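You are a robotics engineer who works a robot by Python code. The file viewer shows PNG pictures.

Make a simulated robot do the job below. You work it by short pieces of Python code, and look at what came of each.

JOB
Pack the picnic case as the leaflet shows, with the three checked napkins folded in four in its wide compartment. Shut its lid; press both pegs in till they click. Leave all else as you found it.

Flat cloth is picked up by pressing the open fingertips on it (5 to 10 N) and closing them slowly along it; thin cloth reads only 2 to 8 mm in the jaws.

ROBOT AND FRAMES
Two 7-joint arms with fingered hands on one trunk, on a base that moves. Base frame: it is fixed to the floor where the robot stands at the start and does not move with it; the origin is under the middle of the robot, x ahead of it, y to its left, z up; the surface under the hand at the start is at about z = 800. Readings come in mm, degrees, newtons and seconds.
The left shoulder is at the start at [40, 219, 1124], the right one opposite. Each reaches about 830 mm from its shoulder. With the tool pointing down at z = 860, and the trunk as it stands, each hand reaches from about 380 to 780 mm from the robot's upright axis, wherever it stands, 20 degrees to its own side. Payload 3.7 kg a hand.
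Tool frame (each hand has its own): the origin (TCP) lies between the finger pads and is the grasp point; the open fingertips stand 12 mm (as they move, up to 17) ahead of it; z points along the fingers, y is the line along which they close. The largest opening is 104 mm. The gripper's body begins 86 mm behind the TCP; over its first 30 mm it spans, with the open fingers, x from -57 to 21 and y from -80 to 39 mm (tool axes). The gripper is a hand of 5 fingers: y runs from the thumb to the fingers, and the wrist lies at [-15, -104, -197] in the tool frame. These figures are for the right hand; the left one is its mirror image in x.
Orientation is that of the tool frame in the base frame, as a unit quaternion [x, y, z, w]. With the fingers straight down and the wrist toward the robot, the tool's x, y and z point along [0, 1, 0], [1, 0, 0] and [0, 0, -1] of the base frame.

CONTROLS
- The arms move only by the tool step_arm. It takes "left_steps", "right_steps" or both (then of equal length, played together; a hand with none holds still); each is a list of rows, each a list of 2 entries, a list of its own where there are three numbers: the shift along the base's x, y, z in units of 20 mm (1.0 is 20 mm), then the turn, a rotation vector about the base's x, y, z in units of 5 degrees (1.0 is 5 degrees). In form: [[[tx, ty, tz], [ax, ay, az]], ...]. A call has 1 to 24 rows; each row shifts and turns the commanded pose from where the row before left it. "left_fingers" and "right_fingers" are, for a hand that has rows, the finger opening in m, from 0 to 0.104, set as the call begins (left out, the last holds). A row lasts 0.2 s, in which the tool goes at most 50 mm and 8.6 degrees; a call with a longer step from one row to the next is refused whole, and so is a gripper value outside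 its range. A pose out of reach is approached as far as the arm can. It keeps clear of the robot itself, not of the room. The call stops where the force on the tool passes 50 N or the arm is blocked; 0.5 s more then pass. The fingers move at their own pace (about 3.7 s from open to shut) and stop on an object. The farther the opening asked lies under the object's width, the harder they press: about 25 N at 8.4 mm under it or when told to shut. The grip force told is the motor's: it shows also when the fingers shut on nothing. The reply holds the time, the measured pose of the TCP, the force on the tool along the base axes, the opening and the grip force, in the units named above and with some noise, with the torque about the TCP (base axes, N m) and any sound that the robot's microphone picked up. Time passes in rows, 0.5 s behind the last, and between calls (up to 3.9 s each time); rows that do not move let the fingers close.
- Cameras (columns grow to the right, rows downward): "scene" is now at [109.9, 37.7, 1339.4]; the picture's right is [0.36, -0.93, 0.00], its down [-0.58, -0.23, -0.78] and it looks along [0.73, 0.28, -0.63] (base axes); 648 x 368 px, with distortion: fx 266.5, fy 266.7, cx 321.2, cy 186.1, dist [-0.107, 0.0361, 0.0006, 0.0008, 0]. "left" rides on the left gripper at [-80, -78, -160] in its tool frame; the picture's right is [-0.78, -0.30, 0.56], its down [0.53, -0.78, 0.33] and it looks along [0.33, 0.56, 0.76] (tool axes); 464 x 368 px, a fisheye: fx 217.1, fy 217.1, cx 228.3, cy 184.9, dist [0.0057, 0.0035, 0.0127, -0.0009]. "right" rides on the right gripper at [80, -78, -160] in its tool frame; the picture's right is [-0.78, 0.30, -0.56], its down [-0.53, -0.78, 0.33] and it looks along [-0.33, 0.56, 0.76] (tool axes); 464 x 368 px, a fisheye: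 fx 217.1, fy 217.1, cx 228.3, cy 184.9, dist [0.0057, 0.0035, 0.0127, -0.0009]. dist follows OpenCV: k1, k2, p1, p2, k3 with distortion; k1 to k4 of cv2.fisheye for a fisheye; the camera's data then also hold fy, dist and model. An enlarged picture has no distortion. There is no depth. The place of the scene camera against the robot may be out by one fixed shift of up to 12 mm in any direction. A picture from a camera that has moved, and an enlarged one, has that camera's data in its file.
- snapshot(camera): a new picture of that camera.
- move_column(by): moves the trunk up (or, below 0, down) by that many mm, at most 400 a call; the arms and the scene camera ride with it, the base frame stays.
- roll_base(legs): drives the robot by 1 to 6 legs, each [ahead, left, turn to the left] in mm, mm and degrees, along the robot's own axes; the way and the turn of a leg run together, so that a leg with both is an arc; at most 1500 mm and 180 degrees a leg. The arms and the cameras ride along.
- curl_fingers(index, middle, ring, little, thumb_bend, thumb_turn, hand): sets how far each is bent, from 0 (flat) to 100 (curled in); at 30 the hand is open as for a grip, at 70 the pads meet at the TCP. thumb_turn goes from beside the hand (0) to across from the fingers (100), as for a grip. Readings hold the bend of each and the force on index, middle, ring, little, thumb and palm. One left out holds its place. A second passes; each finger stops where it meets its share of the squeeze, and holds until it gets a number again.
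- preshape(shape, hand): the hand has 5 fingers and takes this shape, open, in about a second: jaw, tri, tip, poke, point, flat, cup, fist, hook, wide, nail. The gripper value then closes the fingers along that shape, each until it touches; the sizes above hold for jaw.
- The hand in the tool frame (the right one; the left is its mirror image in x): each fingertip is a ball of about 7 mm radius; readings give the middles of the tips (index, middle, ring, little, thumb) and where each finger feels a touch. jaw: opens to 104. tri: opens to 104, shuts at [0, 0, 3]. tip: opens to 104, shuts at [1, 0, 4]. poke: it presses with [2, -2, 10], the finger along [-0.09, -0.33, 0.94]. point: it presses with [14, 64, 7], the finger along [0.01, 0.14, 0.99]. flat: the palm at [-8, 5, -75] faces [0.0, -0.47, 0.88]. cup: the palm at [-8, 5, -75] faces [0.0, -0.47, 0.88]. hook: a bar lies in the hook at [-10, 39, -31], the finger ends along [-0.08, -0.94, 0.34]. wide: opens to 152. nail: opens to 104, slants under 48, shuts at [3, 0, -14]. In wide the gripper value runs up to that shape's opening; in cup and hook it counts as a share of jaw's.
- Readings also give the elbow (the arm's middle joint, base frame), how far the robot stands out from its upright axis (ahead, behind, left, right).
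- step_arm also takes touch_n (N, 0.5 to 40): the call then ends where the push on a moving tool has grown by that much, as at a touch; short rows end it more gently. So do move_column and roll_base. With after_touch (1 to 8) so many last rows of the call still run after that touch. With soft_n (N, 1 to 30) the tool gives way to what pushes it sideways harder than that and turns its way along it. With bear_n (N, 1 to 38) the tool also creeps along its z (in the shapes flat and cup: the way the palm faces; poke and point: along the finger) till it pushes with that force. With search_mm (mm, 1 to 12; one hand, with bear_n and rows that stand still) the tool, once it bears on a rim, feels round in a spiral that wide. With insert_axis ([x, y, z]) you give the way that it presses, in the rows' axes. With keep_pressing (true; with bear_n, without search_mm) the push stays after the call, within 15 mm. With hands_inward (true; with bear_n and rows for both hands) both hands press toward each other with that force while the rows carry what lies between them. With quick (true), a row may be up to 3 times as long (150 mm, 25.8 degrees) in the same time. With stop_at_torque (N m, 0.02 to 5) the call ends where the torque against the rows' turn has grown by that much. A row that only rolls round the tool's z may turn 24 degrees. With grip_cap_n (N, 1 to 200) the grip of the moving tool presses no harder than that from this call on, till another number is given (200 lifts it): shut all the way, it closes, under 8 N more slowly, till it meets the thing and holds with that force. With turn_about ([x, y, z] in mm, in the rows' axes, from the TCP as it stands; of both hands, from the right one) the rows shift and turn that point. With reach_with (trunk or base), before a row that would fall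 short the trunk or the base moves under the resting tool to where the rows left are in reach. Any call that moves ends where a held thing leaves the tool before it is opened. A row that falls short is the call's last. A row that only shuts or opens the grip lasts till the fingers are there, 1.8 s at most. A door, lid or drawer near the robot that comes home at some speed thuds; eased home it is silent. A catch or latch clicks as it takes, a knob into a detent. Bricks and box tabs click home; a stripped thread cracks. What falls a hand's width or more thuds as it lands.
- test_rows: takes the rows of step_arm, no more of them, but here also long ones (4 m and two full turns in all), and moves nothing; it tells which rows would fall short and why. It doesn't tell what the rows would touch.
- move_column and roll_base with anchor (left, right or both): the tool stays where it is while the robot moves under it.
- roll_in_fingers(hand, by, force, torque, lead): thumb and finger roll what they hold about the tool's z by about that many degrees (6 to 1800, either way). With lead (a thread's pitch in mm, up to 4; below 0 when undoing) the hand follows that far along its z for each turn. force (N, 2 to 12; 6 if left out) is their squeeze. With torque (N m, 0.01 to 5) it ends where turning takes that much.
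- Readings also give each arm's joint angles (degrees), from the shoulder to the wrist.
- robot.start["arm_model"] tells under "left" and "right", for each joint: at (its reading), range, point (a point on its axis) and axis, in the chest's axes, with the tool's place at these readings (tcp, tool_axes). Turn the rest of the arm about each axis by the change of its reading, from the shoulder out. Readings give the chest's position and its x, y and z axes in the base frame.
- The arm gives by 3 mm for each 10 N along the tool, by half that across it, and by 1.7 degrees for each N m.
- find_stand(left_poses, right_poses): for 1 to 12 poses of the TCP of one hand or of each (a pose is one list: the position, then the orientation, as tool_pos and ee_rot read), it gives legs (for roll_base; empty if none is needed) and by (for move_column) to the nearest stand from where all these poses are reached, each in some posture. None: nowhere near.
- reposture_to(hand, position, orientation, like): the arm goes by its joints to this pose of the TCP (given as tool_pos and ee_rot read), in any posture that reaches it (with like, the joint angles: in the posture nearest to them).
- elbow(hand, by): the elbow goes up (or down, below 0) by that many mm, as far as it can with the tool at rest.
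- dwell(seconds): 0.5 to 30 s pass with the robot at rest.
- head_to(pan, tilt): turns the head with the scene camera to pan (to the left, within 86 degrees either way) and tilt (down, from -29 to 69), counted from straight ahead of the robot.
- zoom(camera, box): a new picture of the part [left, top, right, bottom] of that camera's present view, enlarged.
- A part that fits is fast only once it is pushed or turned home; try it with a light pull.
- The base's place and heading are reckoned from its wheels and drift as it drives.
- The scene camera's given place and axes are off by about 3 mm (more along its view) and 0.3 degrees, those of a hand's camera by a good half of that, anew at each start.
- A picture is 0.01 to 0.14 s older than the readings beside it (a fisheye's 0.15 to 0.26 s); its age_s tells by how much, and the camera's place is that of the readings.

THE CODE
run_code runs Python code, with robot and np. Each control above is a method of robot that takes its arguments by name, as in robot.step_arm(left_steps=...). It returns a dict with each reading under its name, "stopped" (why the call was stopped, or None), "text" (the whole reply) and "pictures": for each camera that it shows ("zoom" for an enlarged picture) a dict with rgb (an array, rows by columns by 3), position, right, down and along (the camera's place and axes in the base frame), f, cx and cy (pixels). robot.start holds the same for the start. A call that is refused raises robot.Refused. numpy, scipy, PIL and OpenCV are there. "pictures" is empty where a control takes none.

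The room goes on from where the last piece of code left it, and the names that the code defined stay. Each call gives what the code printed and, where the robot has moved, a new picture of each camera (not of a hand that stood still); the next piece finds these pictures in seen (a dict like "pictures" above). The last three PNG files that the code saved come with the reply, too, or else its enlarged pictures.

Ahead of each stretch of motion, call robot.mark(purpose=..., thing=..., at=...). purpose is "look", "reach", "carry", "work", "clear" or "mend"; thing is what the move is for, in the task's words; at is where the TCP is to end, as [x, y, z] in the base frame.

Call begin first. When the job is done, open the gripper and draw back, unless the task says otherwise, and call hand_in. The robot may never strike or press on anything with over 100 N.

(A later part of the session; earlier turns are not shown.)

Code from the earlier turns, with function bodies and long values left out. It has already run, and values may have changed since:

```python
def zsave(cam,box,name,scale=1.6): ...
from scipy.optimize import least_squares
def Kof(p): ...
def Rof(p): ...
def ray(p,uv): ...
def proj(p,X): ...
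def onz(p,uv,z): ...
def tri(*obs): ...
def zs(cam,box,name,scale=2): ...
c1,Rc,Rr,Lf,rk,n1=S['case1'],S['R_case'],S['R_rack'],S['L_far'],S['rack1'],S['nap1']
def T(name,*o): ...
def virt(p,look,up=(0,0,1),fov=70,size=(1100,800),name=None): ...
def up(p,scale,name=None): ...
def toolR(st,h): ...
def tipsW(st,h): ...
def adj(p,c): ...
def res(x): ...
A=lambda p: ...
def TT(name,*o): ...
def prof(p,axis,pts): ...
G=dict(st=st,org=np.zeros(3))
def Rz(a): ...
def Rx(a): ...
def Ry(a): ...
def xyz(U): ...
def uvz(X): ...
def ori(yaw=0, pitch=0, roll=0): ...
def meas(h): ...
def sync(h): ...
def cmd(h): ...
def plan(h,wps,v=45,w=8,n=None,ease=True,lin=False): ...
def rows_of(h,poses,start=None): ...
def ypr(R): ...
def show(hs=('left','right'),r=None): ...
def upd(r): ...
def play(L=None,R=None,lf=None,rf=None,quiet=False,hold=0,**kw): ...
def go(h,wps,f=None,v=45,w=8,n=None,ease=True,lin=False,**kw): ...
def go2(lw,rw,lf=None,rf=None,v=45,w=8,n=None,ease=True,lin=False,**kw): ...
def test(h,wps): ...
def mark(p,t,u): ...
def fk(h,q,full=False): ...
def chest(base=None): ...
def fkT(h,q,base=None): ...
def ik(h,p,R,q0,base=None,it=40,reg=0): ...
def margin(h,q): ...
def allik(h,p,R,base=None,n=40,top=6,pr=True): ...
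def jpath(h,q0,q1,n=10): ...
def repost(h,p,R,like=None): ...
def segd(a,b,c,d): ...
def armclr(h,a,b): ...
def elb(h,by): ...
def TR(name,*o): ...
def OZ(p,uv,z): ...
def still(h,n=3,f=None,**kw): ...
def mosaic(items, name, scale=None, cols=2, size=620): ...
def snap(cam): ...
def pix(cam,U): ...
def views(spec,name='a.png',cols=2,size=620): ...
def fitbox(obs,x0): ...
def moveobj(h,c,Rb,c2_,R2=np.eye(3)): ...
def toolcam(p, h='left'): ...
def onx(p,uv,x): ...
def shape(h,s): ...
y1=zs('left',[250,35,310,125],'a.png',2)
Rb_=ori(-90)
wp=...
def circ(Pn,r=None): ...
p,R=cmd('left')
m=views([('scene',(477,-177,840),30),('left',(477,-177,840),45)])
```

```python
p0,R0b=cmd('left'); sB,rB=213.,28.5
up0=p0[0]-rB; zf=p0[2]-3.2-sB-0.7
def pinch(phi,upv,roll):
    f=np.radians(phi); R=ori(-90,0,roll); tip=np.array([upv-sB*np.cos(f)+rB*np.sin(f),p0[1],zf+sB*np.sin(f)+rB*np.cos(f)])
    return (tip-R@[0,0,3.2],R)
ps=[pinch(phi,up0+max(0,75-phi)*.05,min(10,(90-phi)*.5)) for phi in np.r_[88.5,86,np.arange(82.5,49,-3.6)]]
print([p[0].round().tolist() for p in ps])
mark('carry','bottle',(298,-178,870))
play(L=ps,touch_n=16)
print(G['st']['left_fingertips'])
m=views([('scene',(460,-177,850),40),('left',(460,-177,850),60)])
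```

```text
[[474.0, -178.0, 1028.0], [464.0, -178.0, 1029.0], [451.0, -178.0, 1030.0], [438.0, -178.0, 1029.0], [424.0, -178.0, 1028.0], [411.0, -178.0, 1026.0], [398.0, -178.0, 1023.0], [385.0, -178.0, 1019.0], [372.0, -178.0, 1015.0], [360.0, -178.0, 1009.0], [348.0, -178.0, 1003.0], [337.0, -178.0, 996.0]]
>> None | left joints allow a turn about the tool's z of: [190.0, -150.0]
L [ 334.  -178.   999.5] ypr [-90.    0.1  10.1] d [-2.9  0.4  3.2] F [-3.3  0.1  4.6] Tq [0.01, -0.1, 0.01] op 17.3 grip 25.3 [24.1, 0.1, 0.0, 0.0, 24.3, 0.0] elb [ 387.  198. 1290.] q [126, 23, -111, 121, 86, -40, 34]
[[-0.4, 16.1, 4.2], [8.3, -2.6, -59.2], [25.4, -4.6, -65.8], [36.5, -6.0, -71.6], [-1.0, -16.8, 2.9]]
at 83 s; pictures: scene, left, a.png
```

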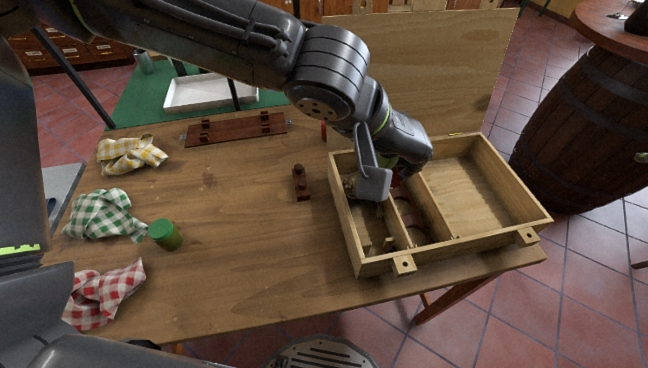

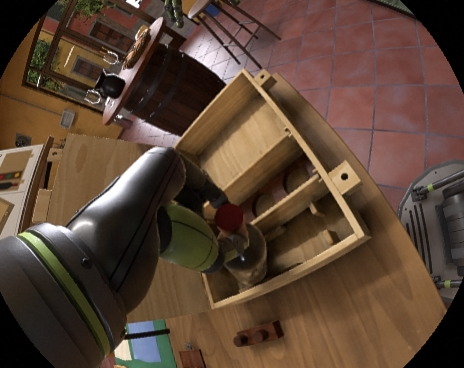

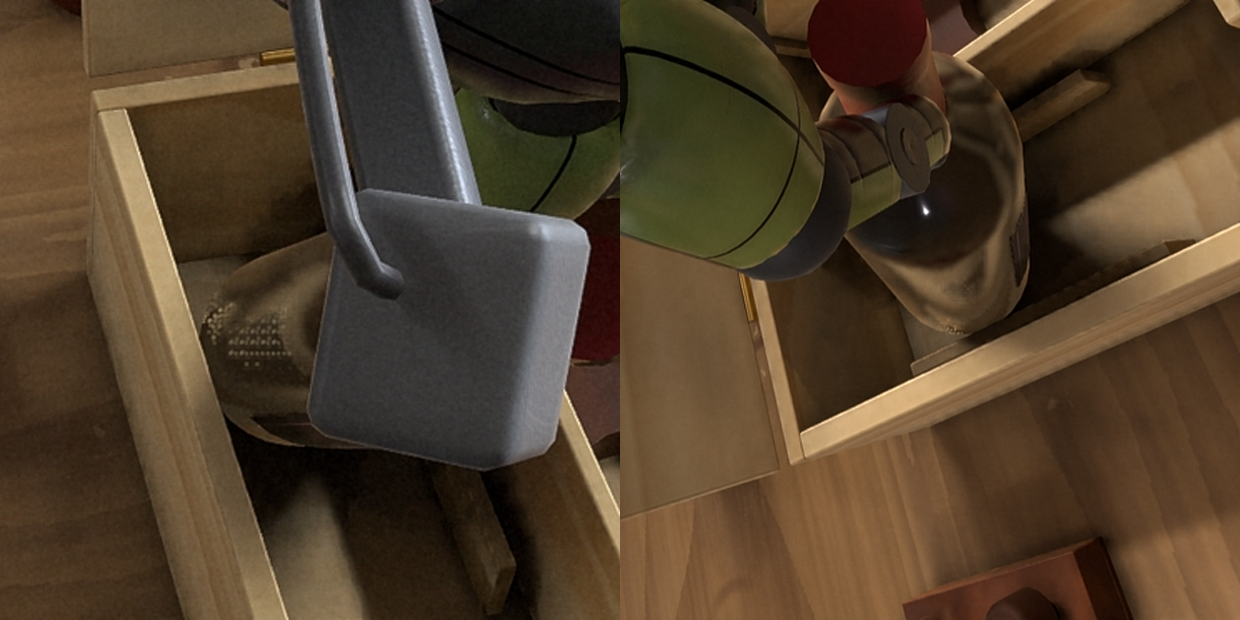

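```python
ph=np.r_[np.arange(47,32,-3.6),np.arange(30,11,-2)]
ps=[pinch(phi,np.interp(phi,[12,16,20,24,28,32,50],[498,492,484,474,463,452,450.5]),10) for phi in ph]
print([p[0].round().tolist() for p in ps])
play(L=ps,touch_n=14)
print(G['st']['left_fingertips'])
m=views([('scene',(470,-177,850),40),('left',(330,-177,860),90),('right',(300,-177,880),50),('left',(500,-177,860),50)])
```

```text
[[326.0, -178.0, 990.0], [315.0, -178.0, 982.0], [305.0, -178.0, 973.0], [296.0, -178.0, 963.0], [287.0, -178.0, 953.0], [287.0, -178.0, 946.0], [288.0, -178.0, 940.0], [289.0, -178.0, 934.0], [290.0, -178.0, 927.0], [292.0, -178.0, 921.0], [293.0, -178.0, 914.0], [294.0, -178.0, 908.0], [295.0, -178.0, 901.0], [295.0, -178.0, 894.0], [295.0, -178.0, 887.0]]
>> None | left joints allow a turn about the tool's z of: [20.0, -120.0]
L [ 293.2 -177.6  887.2] ypr [-90.1  -0.2   9.9] d [-1.8  0.8  0.4] F [-2.4  0.4 -0.4] Tq [-0.01, -0.14, 0.05] op 17.5 grip 24.6 [24.1, 0.0, 0.1, 0.0, 24.2, 0.0] elb [ 417.  146. 1220.] q [110, 16, -116, 128, 51, -44, 61]
[[-0.4, 16.1, 4.2], [8.3, -2.6, -59.2], [25.4, -4.6, -65.8], [36.5, -6.0, -71.6], [0.2, -16.3, 3.1]]
at 88 s; pictures: scene, left, a.png
```

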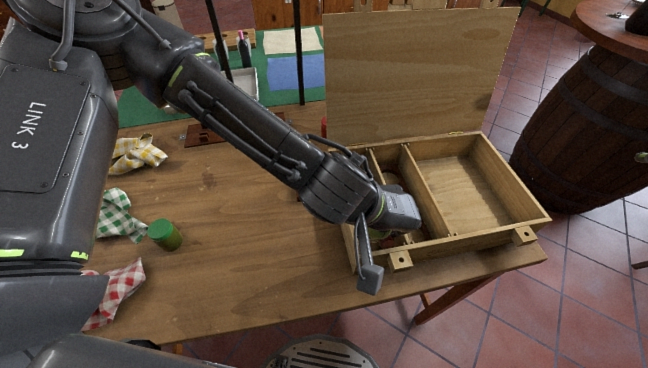

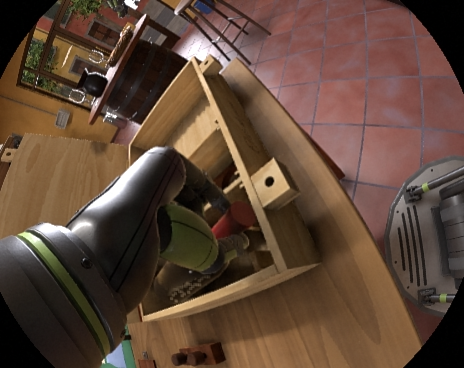

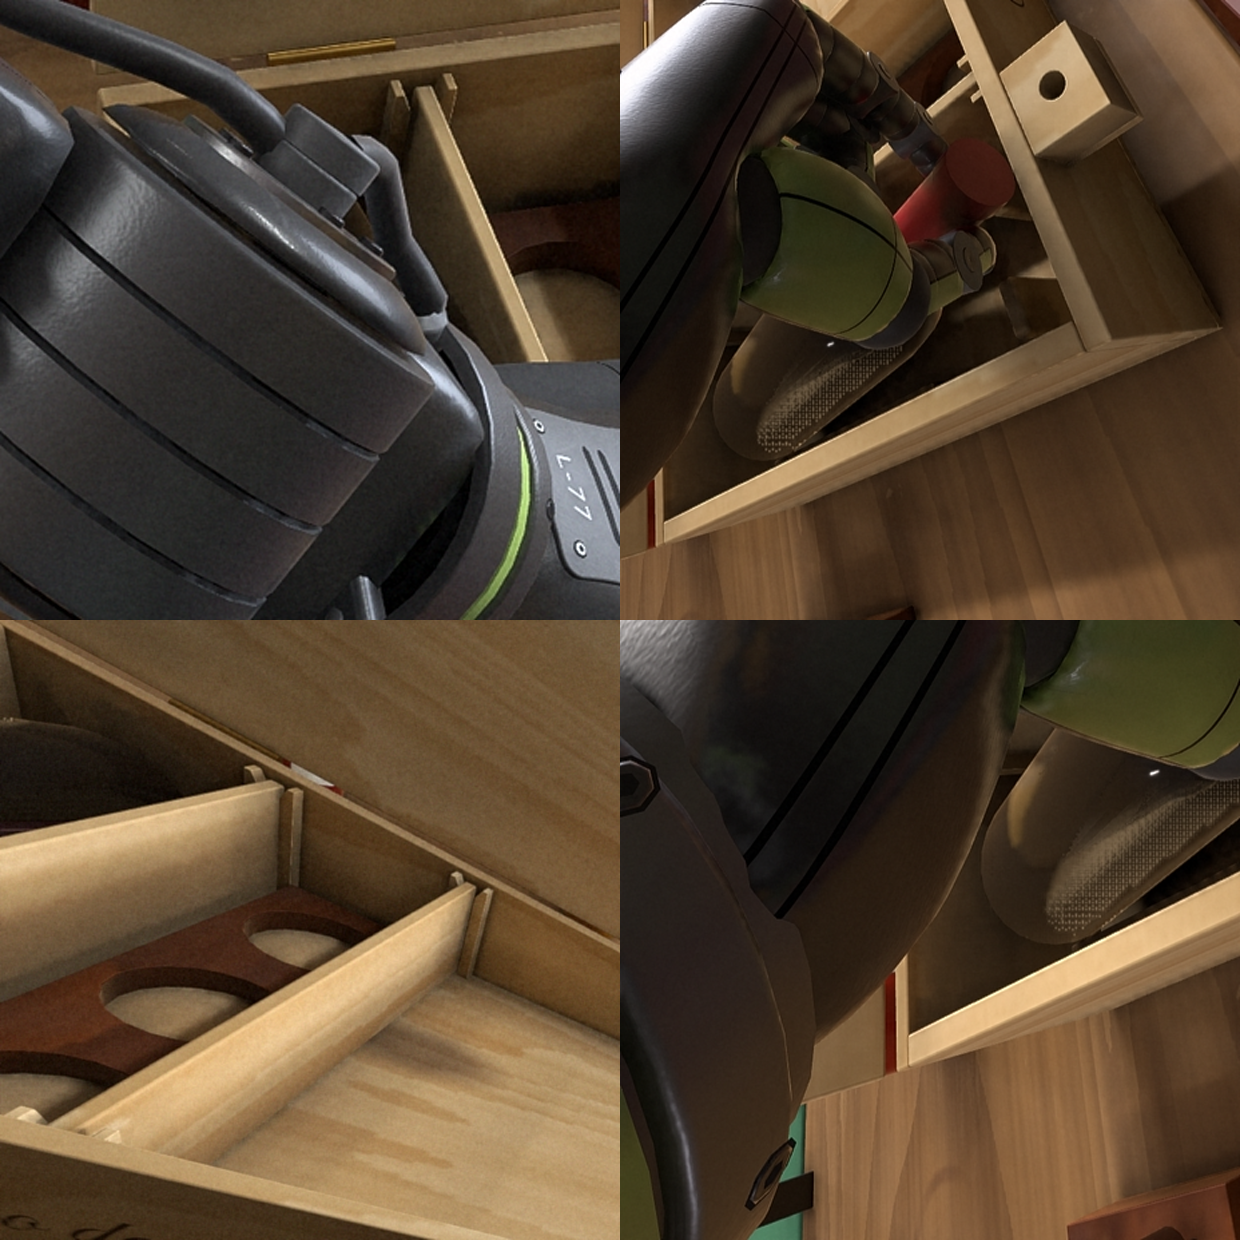

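```python
print('hand cam: hole',OZ(m[1],(1052,85),888),'inner FL',OZ(m[1],(1074,322),888),'inner BL',OZ(m[3],(909,1036),888))
cs=zs('scene',[315,120,565,290],'a.png'); cs['cam']='s'
q=toolcam(m[1]); print('top in tool',[onx(q,(980,172),x).round(1) for x in (-18,-20,-22)])
pT,RT_=meas('left'); print([ (pT+RT_@onx(q,(980,172),x)).round(1) for x in (-18,-20,-22)])
```

```text
hand cam: hole [ 242.7 -188.9  888. ] inner FL [ 267.7 -128.3  888. ] inner BL [ 501.8 -133.6  888. ]
top in tool [array([-18. ,  -1. ,  -9.6]), array([-20. ,  -3.5, -14.4]), array([-22. ,  -5.9, -19.2])]
[array([ 273.8, -176.6,  893.5]), array([ 271. , -174.2,  897.9]), array([ 268.3, -171.7,  902.4])]
at 88 s; pictures: a.png
```

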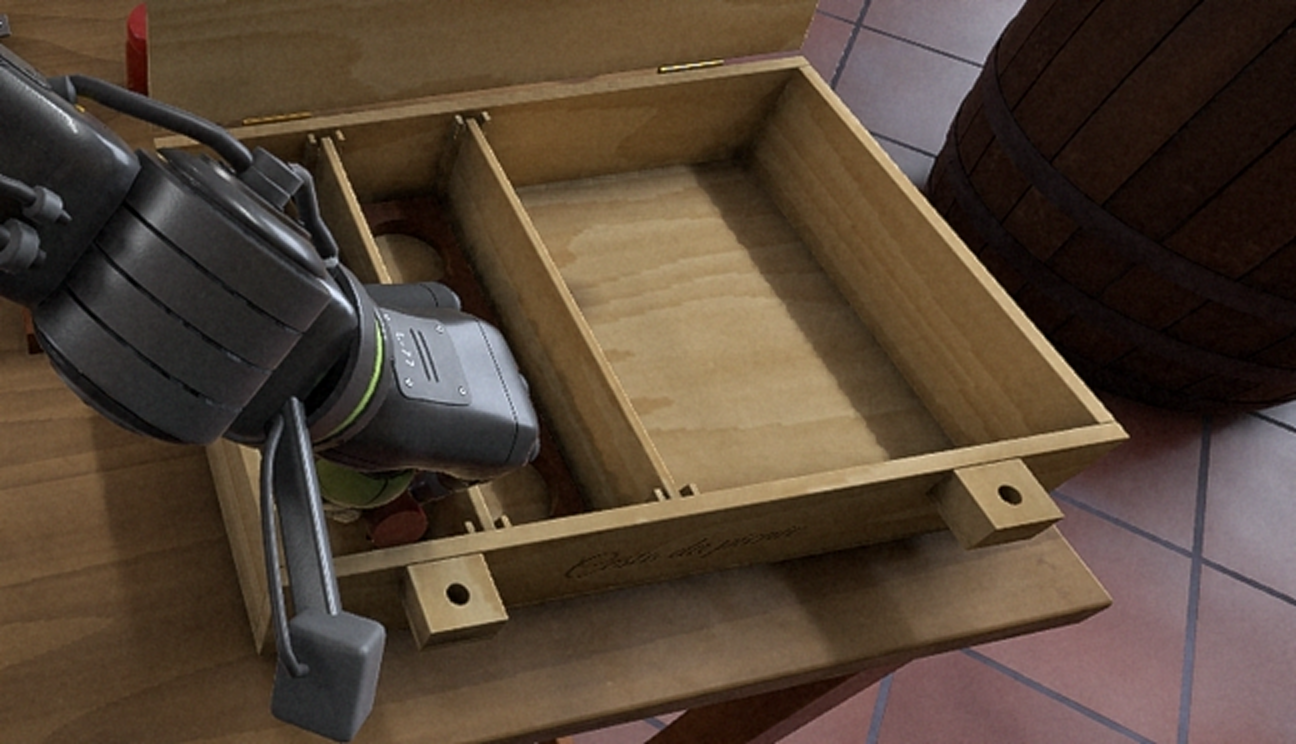

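```python
print(OZ(cs,[(458,594),(1010,494),(1129,436),(805,57),(154,139)],888))
print('old',OZ(c1,[(482,619),(1026,508),(1140,447),(806,67)],888))
TR('top',(cs,(398,528)),(m[1],(980,172)))
TR('hole',(cs,(458,594)),(m[1],(1052,85)))
TR('rib a',(cs,(469,523)),(m[1],(971,97)))
print(G['st']['chest position'],G['st']['robot x, y, heading'],G['st']['left_joint angles'])
```

```text
[[ 249.3 -194.2  888. ]
 [ 245.1 -448.7  888. ]
 [ 260.3 -521.8  888. ]
 [ 527.8 -528.6  888. ]
 [ 536.3 -127.5  888. ]]
old [[ 240.1 -198.   888. ]
 [ 240.7 -452.3  888. ]
 [ 257.5 -524.8  888. ]
 [ 525.2 -526.   888. ]]
top [ 286.2 -185.6  876. ] [1.6 1.6]
hole [ 255.1 -204.1  863.3] [2.6 2.6]
rib a [ 287.5 -223.4  861.2] [2.2 2.2]
[0.7, -2.1, 1120.4] [2.6, 2.3, -0.0] [110.2, 16.0, -116.2, 127.5, 51.4, -44.5, 60.6]
at 88 s; pictures: none, as the robot has not moved
```

```python
print(OZ(cs,(398,528),895),OZ(cs,(398,528),900))
p,R=cmd('left')
go('left',[p+[6,2,-1],p+[10,3.5,-5]],v=3,ease=False,touch_n=8)
m=views([('scene',(290,-177,880),30),('left',(290,-177,880),60)])
```

```text
[ 279.3 -177.6  895. ] [ 277.2 -175.8  900. ]
>> None | left joints allow a turn about the tool's z of: [20.0, -120.0]
L [ 302.8 -174.4  882.2] ypr [-90.3  -0.1  10.1] d [-2.3  0.5  0.4] F [-3.4 -0.3 -0.8] Tq [0.02, -0.12, -0.03] op 17.3 grip 25.2 [24.1, 0.1, 0.0, 0.0, 23.9, 0.0] elb [ 419.  154. 1215.] q [110, 17, -117, 127, 51, -43, 59]
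at 90 s; pictures: scene, left, a.png
```

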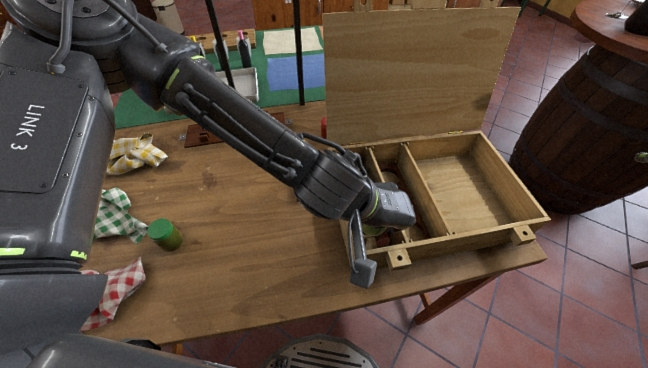

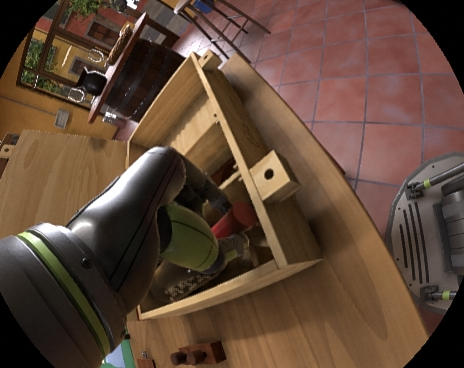

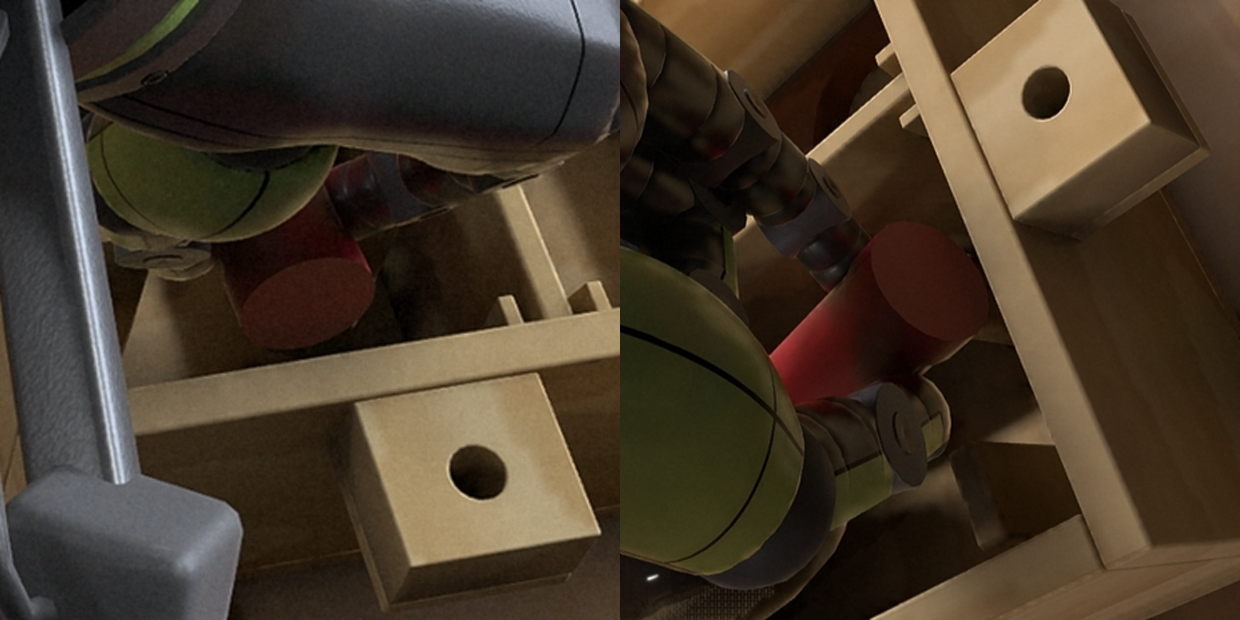

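```python
print(OZ(m[0],[(477,472),(309,302)],888))
p,R=cmd('left')
go('left',[p+[-1.5,1,-6],p+[-2,1.5,-34]],v=3,ease=False,lin=True,touch_n=6)
print(G['st']['left_fingertips'])
m=views([('scene',(290,-177,880),30),('left',(290,-177,870),60)])
```

```text
[[ 252.5 -192.2  888. ]
 [ 287.7 -175.1  888. ]]
>> None | left joints allow a turn about the tool's z of: [20.0, -120.0]
L [ 301.8 -173.5  847.8] ypr [-90.1   0.   10. ] d [-1.2 -0.  -0. ] F [-2.   0.2 -0.7] Tq [-0.02, -0.12, 0.01] op 17.3 grip 24.6 [25.4, 0.0, 0.0, 0.0, 23.9, 0.1] elb [ 427.  147. 1185.] q [104, 17, -120, 126, 42, -45, 62]
[[-0.4, 16.1, 4.2], [8.3, -2.6, -59.2], [25.4, -4.6, -65.8], [36.5, -6.0, -71.6], [0.2, -16.3, 3.1]]
at 93 s; pictures: scene, left, a.png
```

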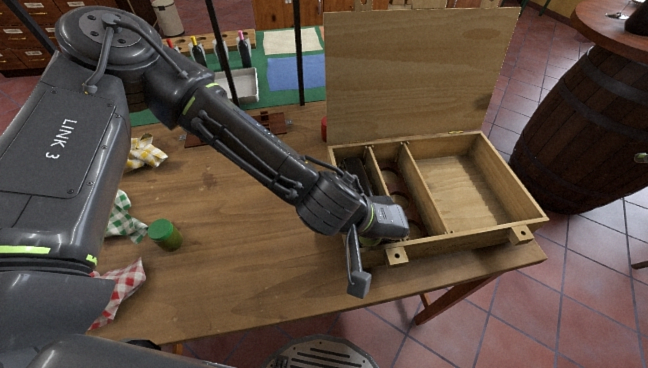

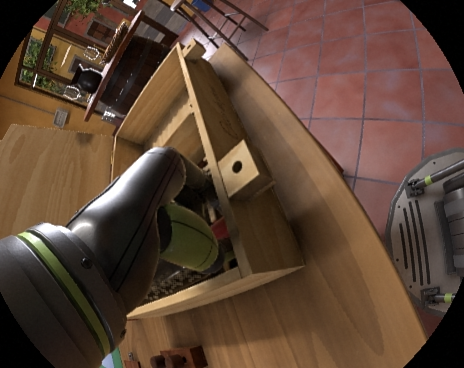

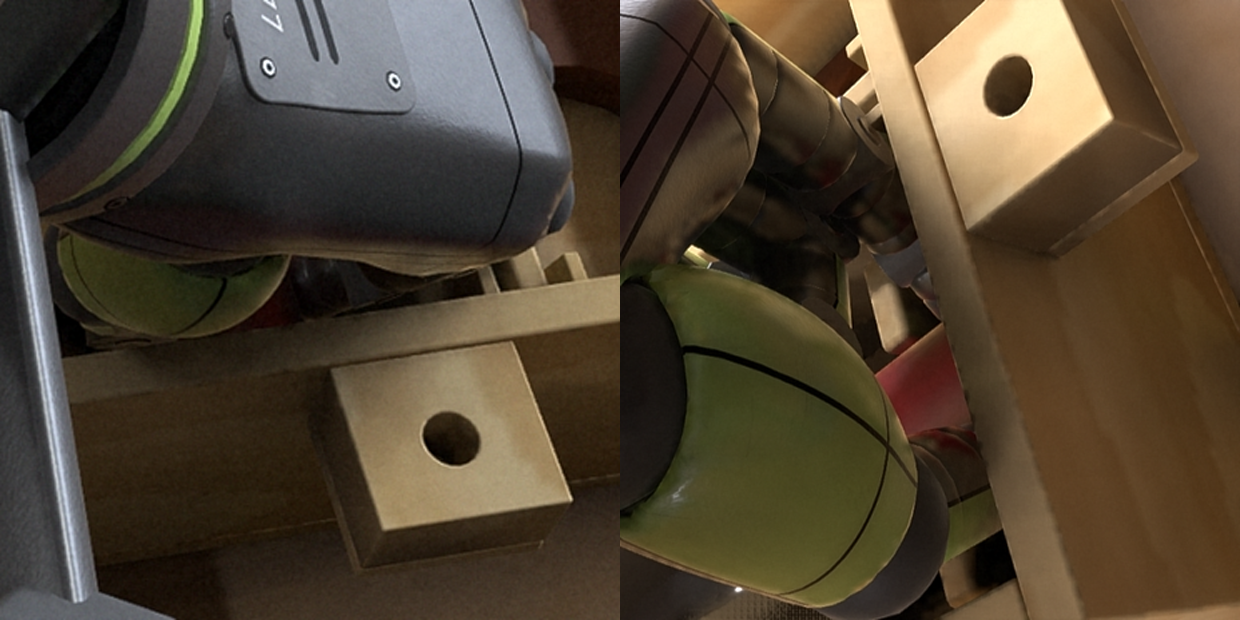

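```python
p,R=cmd('left')
mark('clear','bottle',p+[0,0,110])
still('left',2,f=27)
print(G['st']['left_fingertips'])
go('left',[p+[0,0,45]],v=10,ease=False,quiet=True)
go('left',[p+[15,15,100],(np.array([400,-60,1000.]),ori(-70,0,5))],v=40,f=50)
cs=zs('scene',[315,120,565,290],'a.png'); cs['cam']='s'
```

```text
>> None | left joints allow a turn about the tool's z of: [20.0, -120.0]
L [ 302.7 -173.8  846.9] ypr [-90.1  -0.1   9.9] d [-0.4 -0.4 -0.9] F [-0.1 -0.1  0.2] Tq [0.02, -0.04, 0.03] op 27.9 grip 0.0 [0.1, 0.0, 0.0, 0.0, 0.0, 0.0] elb [ 426.  147. 1184.] q [103, 17, -120, 126, 43, -44, 62]
[[-1.0, 20.7, 4.7], [7.9, -4.6, -54.3], [24.8, -6.0, -60.6], [36.0, -7.7, -66.9], [0.0, -21.4, 3.3]]
>> None | left joints allow a turn about the tool's z of: [20.0, -120.0]
>> None | left joints allow a turn about the tool's z of: [200.0, -170.0]
L [399.4 -60.1 999.4] ypr [-70.   -0.3   5. ] d [-0.6 -0.1 -0.6] F [-0.3 -0.1 -0.1] Tq [0.0, -0.04, 0.01] op 49.5 grip 0.0 [0.0, 0.1, 0.0, 0.0, 0.0, 0.0] elb [ 363.  321. 1275.] q [133, 45, -122, 130, 87, -44, 37]
at 98 s; pictures: scene, left, a.png
```

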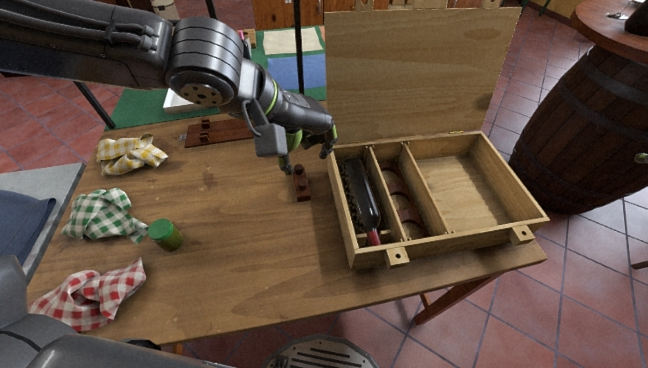

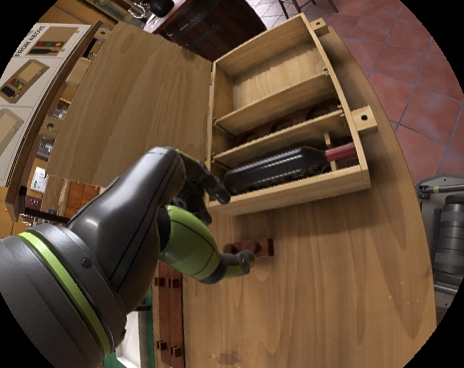

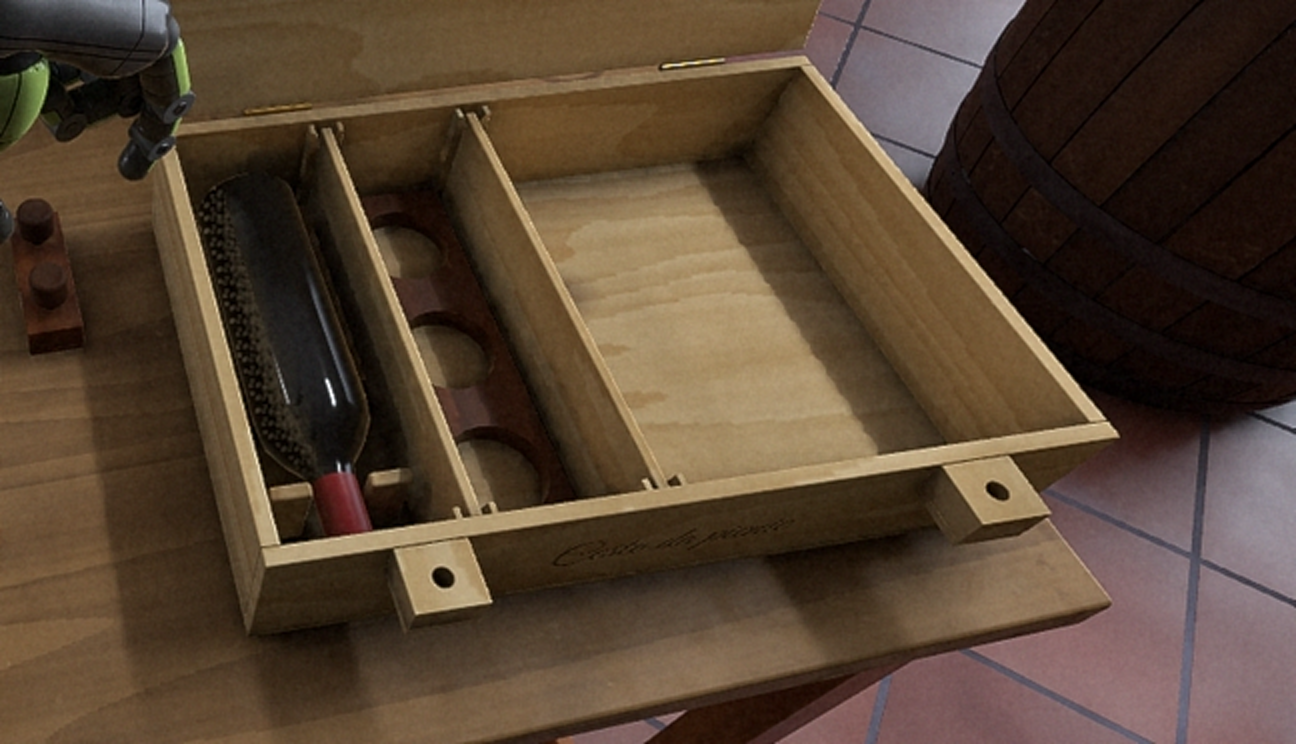

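```python
NOM=dict(hL=(240.2,-197.9),hR=(240.5,-452.3),FR=(257,-525),BR=(525.2,-526),FL=(256.1,-125.9),BL=(525.3,-126.1))
def fitcase(pts):
    ks=list(pts); a_=np.array([NOM[k] for k in ks]); b_=np.array([pts[k][:2] for k in ks])
    f=lambda x:(a_@Rz(x[2])[:2,:2].T+x[:2]-b_).ravel()
    s=least_squares(f,[0,0,0]); print('case',s.x,'res',f(s.x).round(1)); return s.x
def cz(U): U=np.array(U,float); return U@Rz(G['case'][2]).T+[G['case'][0],G['case'][1],0]
G['case']=fitcase(dict(zip(['hL','hR','FR','BR','FL'],OZ(cs,[(443,577),(997,491),(1119,435),(806,56),(267,566)],888))))
print('holes',cz([(466,-267,829),(389.5,-267,829),(313,-267,829)]))
print('lid edge',cz([(532,-123,895),(592,-122,1153)]))
m=views([('scene',(662,-158,850),22),('left',(662,-158,850),45),('scene',(410,246,840),22),('scene',(590,-125,1120),35)])
```

```text
case [26.1 16.6 -2.3] res [ 0.3 -0.3  0.3 -0.4 -0.4  0.1 -0.1  0.3 -0.   0.2]
holes [[ 480.9 -269.   829. ]
 [ 404.4 -265.9  829. ]
 [ 328.  -262.8  829. ]]
lid edge [[ 552.7 -127.8  895. ]
 [ 612.7 -129.3 1153. ]]
at 98 s; pictures: a.png
```

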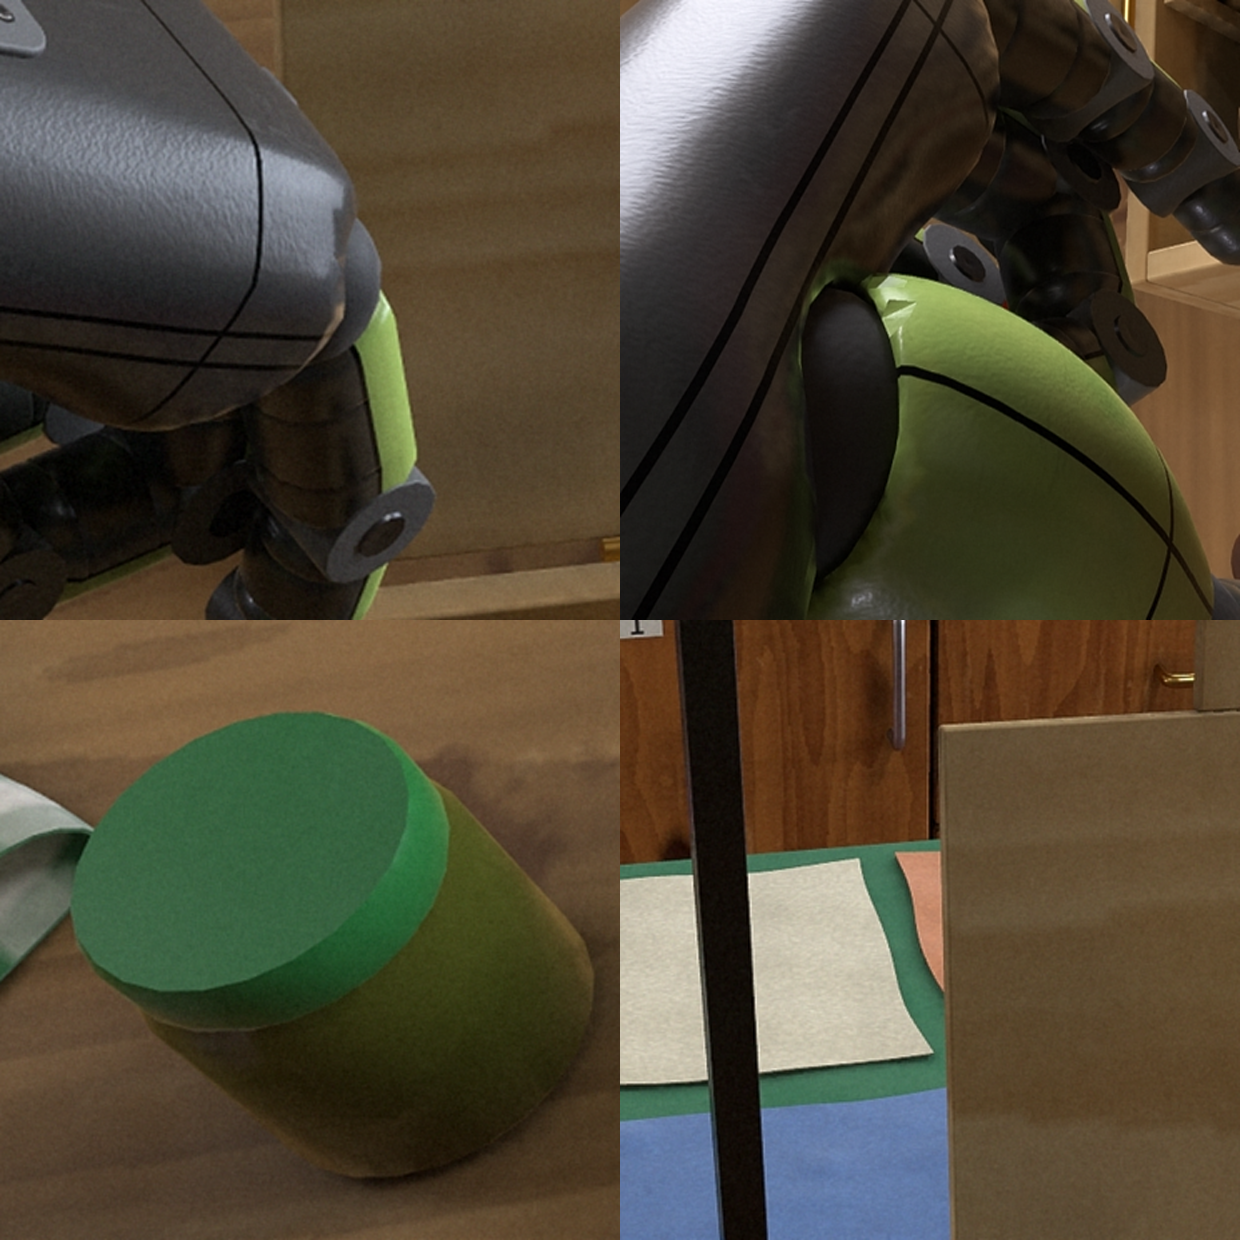

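```python
def jarfit(p,top,base,x0,zt=807):
    def f(x):
        a_=OZ(p,top,x[2])[:,:2]; b_=OZ(p,base,zt+1.5)[:,:2]
        return np.r_[np.linalg.norm(a_-x[:2],axis=1)-x[3],np.linalg.norm(b_-x[:2],axis=1)-x[4],(x[4]-x[3]-.5)*1.0]
    s=least_squares(f,[x0[0],x0[1],865,23,24]); print('jar',s.x,f(s.x).round(1)); return s.x
jg=jarfit(m[2],[(74,890),(110,968),(180,990),(310,935),(385,855),(408,790),(380,738),(310,713),(190,745),(110,810)],[(370,1178),(440,1165),(510,1125),(575,1045),(593,985)],(410,246))
jr=jarfit(y1,[(308,705),(325,742),(360,750),(415,725),(445,670),(430,637),(400,627),(340,652)],[(385,850),(420,860),(465,842),(500,805),(505,780)],(662,-158))
jy=jarfit(y1,[(371,275),(385,295),(420,293),(465,265),(400,225),(430,203)],[(435,428),(460,435),(510,415),(545,380)],(690,-352))
# rough model of the hand and forearm as spheres
def handpts(h,p,R):
    sx=1 if h=='right' else -1
    L=[((0,0,0),15),((0,45,-5),10),((0,-45,-5),10),((-15*sx,30,-45),25),((-35*sx,20,-55),25),((0,-42,-50),15),((-17*sx,5,-80),36),((-17*sx,-25,-100),38),((-15*sx,-50,-125),38),((-15*sx,-75,-160),38),((-15*sx,-104,-197),48),((80*sx,-78,-163),27),((50*sx,-78,-160),12),((25*sx,-78,-160),14)]
    return np.array([p+R@np.array(c,float) for c,_ in L]),np.array([r for _,r in L])
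def boxd(X,c,Rb,half): d=np.abs((X-c)@Rb)-half; return np.linalg.norm(np.maximum(d,0),axis=1)+np.minimum(d.max(1),0)
def obstacles():
    Rc_=Rz(G['case'][2]); o={}
    if G.get('lidopen',True):
        o['lid']=(cz((567,-325.5,1021)),Rc_@Ry(14),np.array([5,200,137.]))
        o['tabs']=(cz((603,-325.5,1167)),Rc_@Ry(14),np.array([5,145,17.]))
    o['case']=(cz((390.7,-325.5,847.5)),Rc_,np.array([135,200,40.5]))
    o['shelfR']=(np.array([745,-308,1330.]),np.eye(3),np.array([110,232,143.]))
    o['shelfL']=(np.array([970,310,1330.]),np.eye(3),np.array([110,238,143.]))
    for n,(u_,v_) in dict(p1=(842,-107),p2=(842,-517),p3=(868,103),p4=(868,515)).items(): o[n]=(np.array([u_,v_,1000.]),np.eye(3),np.array([9,9,200.]))
    o['pegs']=(np.array([503,-55,829.]),np.eye(3),np.array([44,16,23.]))
    o['table']=(np.array([530,-5,790.]),np.eye(3),np.array([323,531,17.]))
    return o
def clear(h,p,R,q=None,base=None,skip=(),first=0):
    X,rr=handpts(h,np.array(p,float),R); X=X[first:];rr=rr[first:]
    if q is not None:
        pts=fkT(h,q,base)[2]; s=np.linspace(0,1,8)[:,None]
        X=np.r_[X,pts[3]+(pts[5]-pts[3])*s,pts[2]+(pts[3]-pts[2])*s]; rr=np.r_[rr,[50]+[38]*7,[50]*8]
    out={n:(boxd(X,*b)-rr) for n,b in obstacles().items() if n not in skip}
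    return {n:(int(d.min()),int(d.argmin())+first) for n,d in out.items() if d.min()<60}
def dry(h,wps,base=None,q=None,step=2,**kw):
    q=np.array(G['st'][h+'_joint angles']) if q is None else q
    ps=plan(h,wps)
    for i,(p,R) in enumerate(ps):
        q,e=ik(h,p,R,q,base)
        if i%step==0 or i==len(ps)-1: print(p.round(),'e',round(e),'m',round(margin(h,q)),clear(h,p,R,q,base,**kw))
    return q
Rr_=ori(-75,15)
wpr=[((520,20,985),ori(-72,8)),((640,-50,945),Rr_),((660,-120,915),Rr_),((661,-157,905),Rr_),((661,-157,858),Rr_)]
dry('left',wpr,step=1); r=test('left',wpr)
```

```text
jar [407.3 242.5 869.6  22.   23.1] [-0.1  0.   0.7 -1.  -0.6  0.7  0.3  0.  -0.5 -0.2  0.6  0.1 -0.4 -0.4
  0.6  0.5]
jar [ 662.5 -158.2  867.    23.2   23.7] [ 0.1 -1.3 -0.1  1.3  0.1 -1.  -0.1  1.   0.1  0.2 -0.4  0.3 -0.2  0. ]
jar [ 685.  -346.4  869.5   22.3   23.2] [ 0.6 -0.2 -0.2 -0.1  0.  -0.5  0.2 -0.2 -0.4  0.8  0.4]
[ 412.  -45. 1000.] e 0 m 15 {}
[442. -14. 997.] e 0 m 18 {}
[477.  10. 992.] e 0 m 22 {}
[518.  20. 985.] e 0 m 24 {}
[559.  11. 976.] e 0 m 27 {}
[596.  -8. 966.] e 0 m 31 {}
[628. -34. 953.] e 0 m 31 {}
[648. -68. 936.] e 0 m 28 {}
[ 659. -106.  920.] e 0 m 27 {'lid': (57, 6)}
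[ 661. -148.  910.] e 0 m 27 {'lid': (45, 7)}
[ 661. -157.  873.] e 0 m 26 {'lid': (44, 11), 'table': (49, 2)}
[ 661. -157.  858.] e 0 m 26 {'lid': (43, 11), 'table': (34, 2)}
left every row is in reach
left fingertips at the last pose, as now bent (base frame): [[692.0, 70.0, 861.0], [670.0, 114.0, 901.0], [680.0, 127.0, 908.0], [687.0, 136.0, 915.0], [654.0, 121.0, 846.0]]
at 98 s; pictures: scene
```

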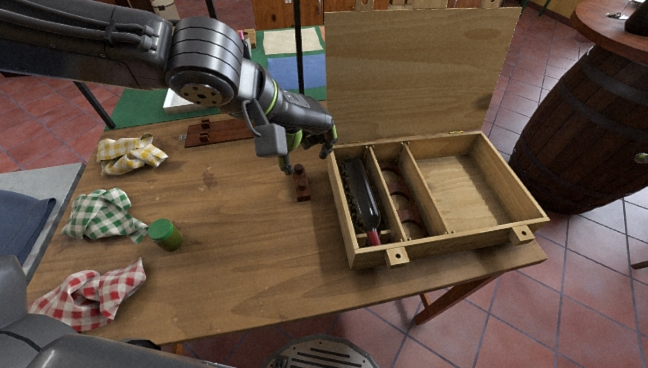

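```python
Rr_=ori(-76,10)
wpr=[((520,20,985),ori(-72,6)),((640,-50,945),Rr_),((660,-125,912),Rr_),((662,-157,900),Rr_)]
mark('reach','red jar',(662,-158,859))
shape('left','tri')
go('left',wpr,f=72)
print(clear('left',*meas('left'),G['st']['left_joint angles']),G['st']['left_fingertips'])
m=views([('scene',(662,-158,870),25),('left',(662,-158,860),50)])
```

```text
[[-9.7, 57.2, 2.7], [8.7, 52.8, 5.5], [24.8, -7.5, -54.5], [35.6, -8.1, -62.0], [-0.3, -59.0, 2.6]] 94.0
>> None | left joints allow a turn about the tool's z of: [20.0, -30.0]
L [ 661.7 -157.7  898.3] ypr [-76.    9.8  -0.1] d [-0.3 -0.7 -1.7] F [-0.1 -0.3 -0.1] Tq [0.04, -0.01, 0.01] op 71.5 grip 0.1 [0.1, 0.0, 0.0, 0.0, 0.1, 0.1] elb [ 435.  182. 1127.] q [92, 24, -107, 52, 133, -40, -45]
{'lid': (36, 11)} [[-9.0, 42.4, 3.8], [7.6, 43.7, 3.9], [24.8, -7.5, -54.5], [37.5, -8.3, -62.5], [0.3, -43.5, 2.9]]
at 102 s; pictures: scene, left, a.png
```

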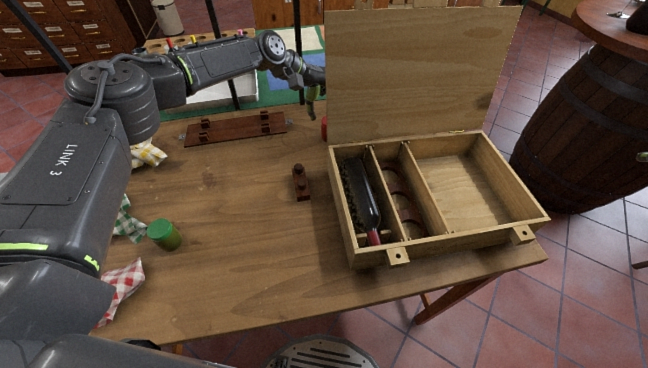

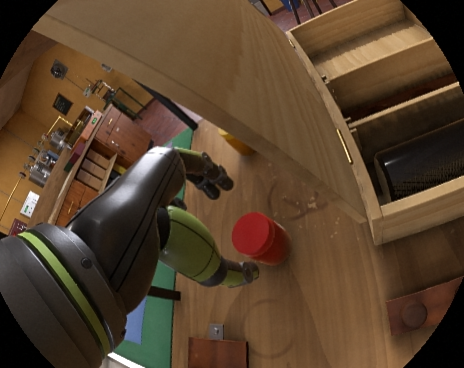

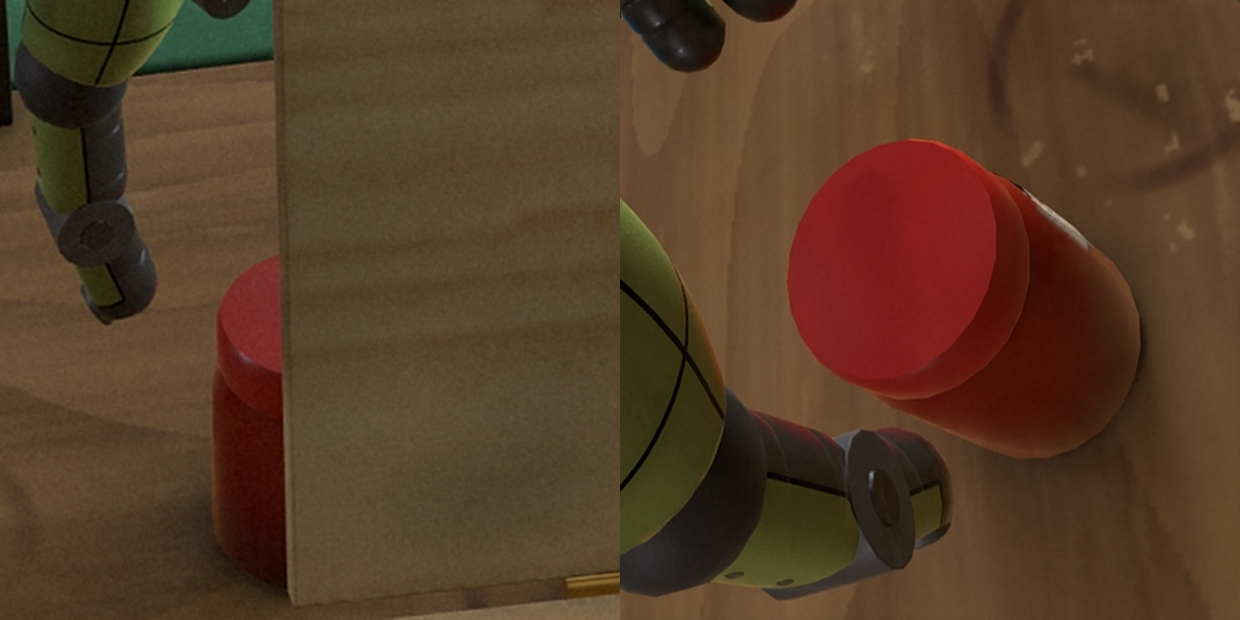

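```python
jr=jarfit(m[1],[(788,275),(815,355),(870,381),(950,350),(996,250),(975,175),(910,140),(830,178)],[(990,448),(1035,459),(1095,432),(1138,360),(1135,300)],(662,-158))
tgt=np.array([jr[0],jr[1],jr[2]-7])-Rr_@[0,0,3.5]+[0,0,-3.5]; print(tgt)
go('left',[tgt+[0,0,22],tgt+[0,0,1]],f=64,v=14,quiet=True)
still('left',3,f=0,grip_cap_n=16); print(G['st']['left_fingertips'])
m=views([('scene',(662,-158,870),25),('left',(662,-158,860),50)])
```

```text
jar [ 663.  -160.7  867.    22.1   23.2] [-0.1 -0.2 -0.   0.2 -0.2 -0.4  0.2 -0.   0.2  0.3 -0.5 -0.   0.5  0.6]
[ 662.8 -160.1  859.9]
>> None | left joints allow a turn about the tool's z of: [20.0, -30.0]
>> None | left joints allow a turn about the tool's z of: [20.0, -30.0]
L [ 662.9 -160.   860. ] ypr [-75.9   9.9  -0. ] d [ 0.1  0.1 -0.9] F [ 0.  -1.   0.8] Tq [0.05, -0.02, 0.01] op 39.2 grip 11.5 [6.3, 5.6, 0.1, 0.0, 10.3, 0.0] elb [ 434.  174. 1101.] q [87, 22, -104, 49, 133, -39, -48]
[[-8.2, 26.9, 4.0], [8.8, 28.1, 3.3], [24.7, -7.1, -63.2], [35.6, -7.2, -68.5], [0.2, -28.8, 2.7]]
at 105 s; pictures: scene, left, a.png
```

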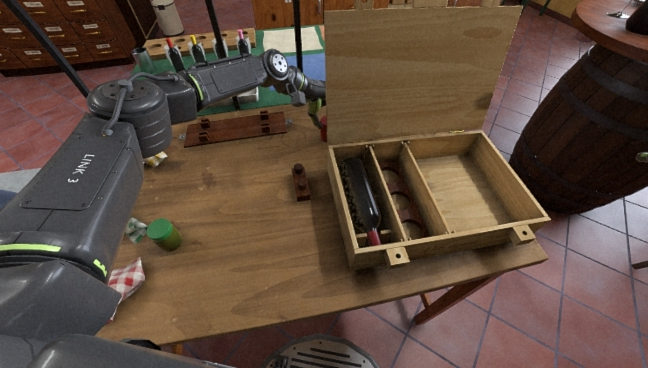

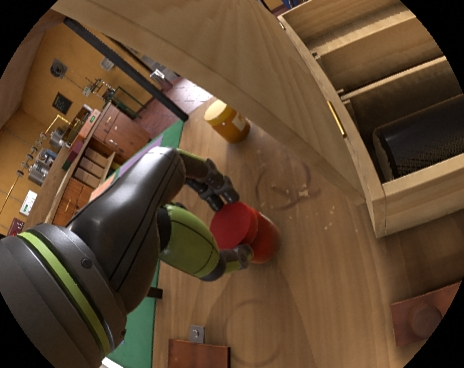

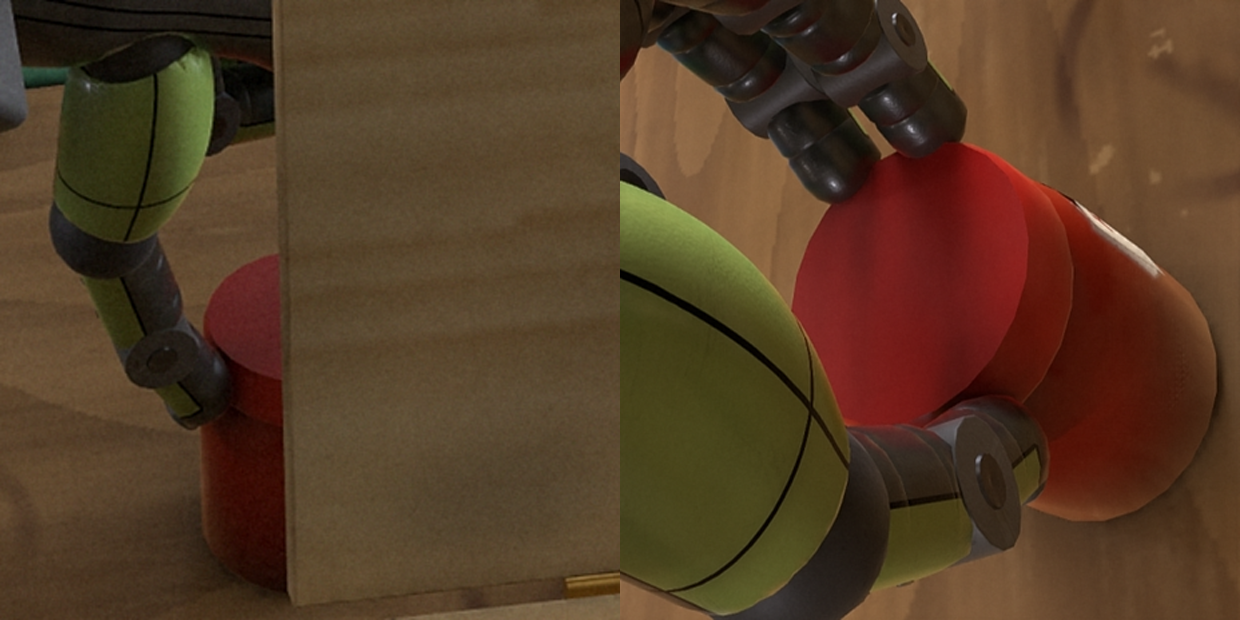

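```python
y2=views([('left',(685,-347,840),35)],'b.png',cols=1,size=700)[0]
p,R=cmd('left')
H1=cz((466,-267,0)); Rp=ori(-28,10)
mark('carry','red jar',(H1[0],H1[1],868))
go('left',[p+[0,2,20]],v=10,ease=False); print(G['st']['left_fingertips'])
assert G['st']['left_opening']>35
wp=[(p+[0,25,55],R),((635,-50,955),R),((530,-20,975),ori(-65,10)),((465,-130,975),ori(-45,10)),((472,-250,965),Rp),((H1[0],H1[1],925),Rp),((H1[0],H1[1],893),Rp)]
dry('left',wp,step=2,first=1)
```

```text
>> None | left joints allow a turn about the tool's z of: [20.0, -30.0]
L [ 662.9 -158.5  879.5] ypr [-75.9   9.9  -0. ] d [ 0.1 -0.4 -1.4] F [-0.2 -0.2 -1.6] Tq [0.03, -0.02, 0.02] op 39.4 grip 16.1 [7.2, 6.0, 0.0, 0.1, 12.5, 0.0] elb [ 436.  178. 1116.] q [90, 23, -106, 50, 134, -39, -47]
[[-8.2, 26.9, 4.0], [9.1, 27.8, 2.1], [24.4, -4.4, -65.8], [37.5, -4.5, -70.5], [0.2, -28.8, 2.7]]
[ 663. -149.  899.] e 0 m 30 {'lid': (44, 11)}
[652. -84. 941.] e 0 m 31 {'lid': (58, 6)}
[593. -31. 967.] e 0 m 29 {'lid': (53, 1)}
[511. -29. 975.] e 0 m 7 {}
[ 468. -106.  975.] e 0 m 18 {}
[ 467. -195.  973.] e 0 m 26 {'lid': (55, 1)}
[ 479. -267.  939.] e 0 m 25 {'lid': (30, 1), 'case': (38, 2)}
[ 481. -269.  893.] e 0 m 23 {'lid': (17, 1), 'case': (-7, 2)}
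at 106 s; pictures: scene, left, b.png
```

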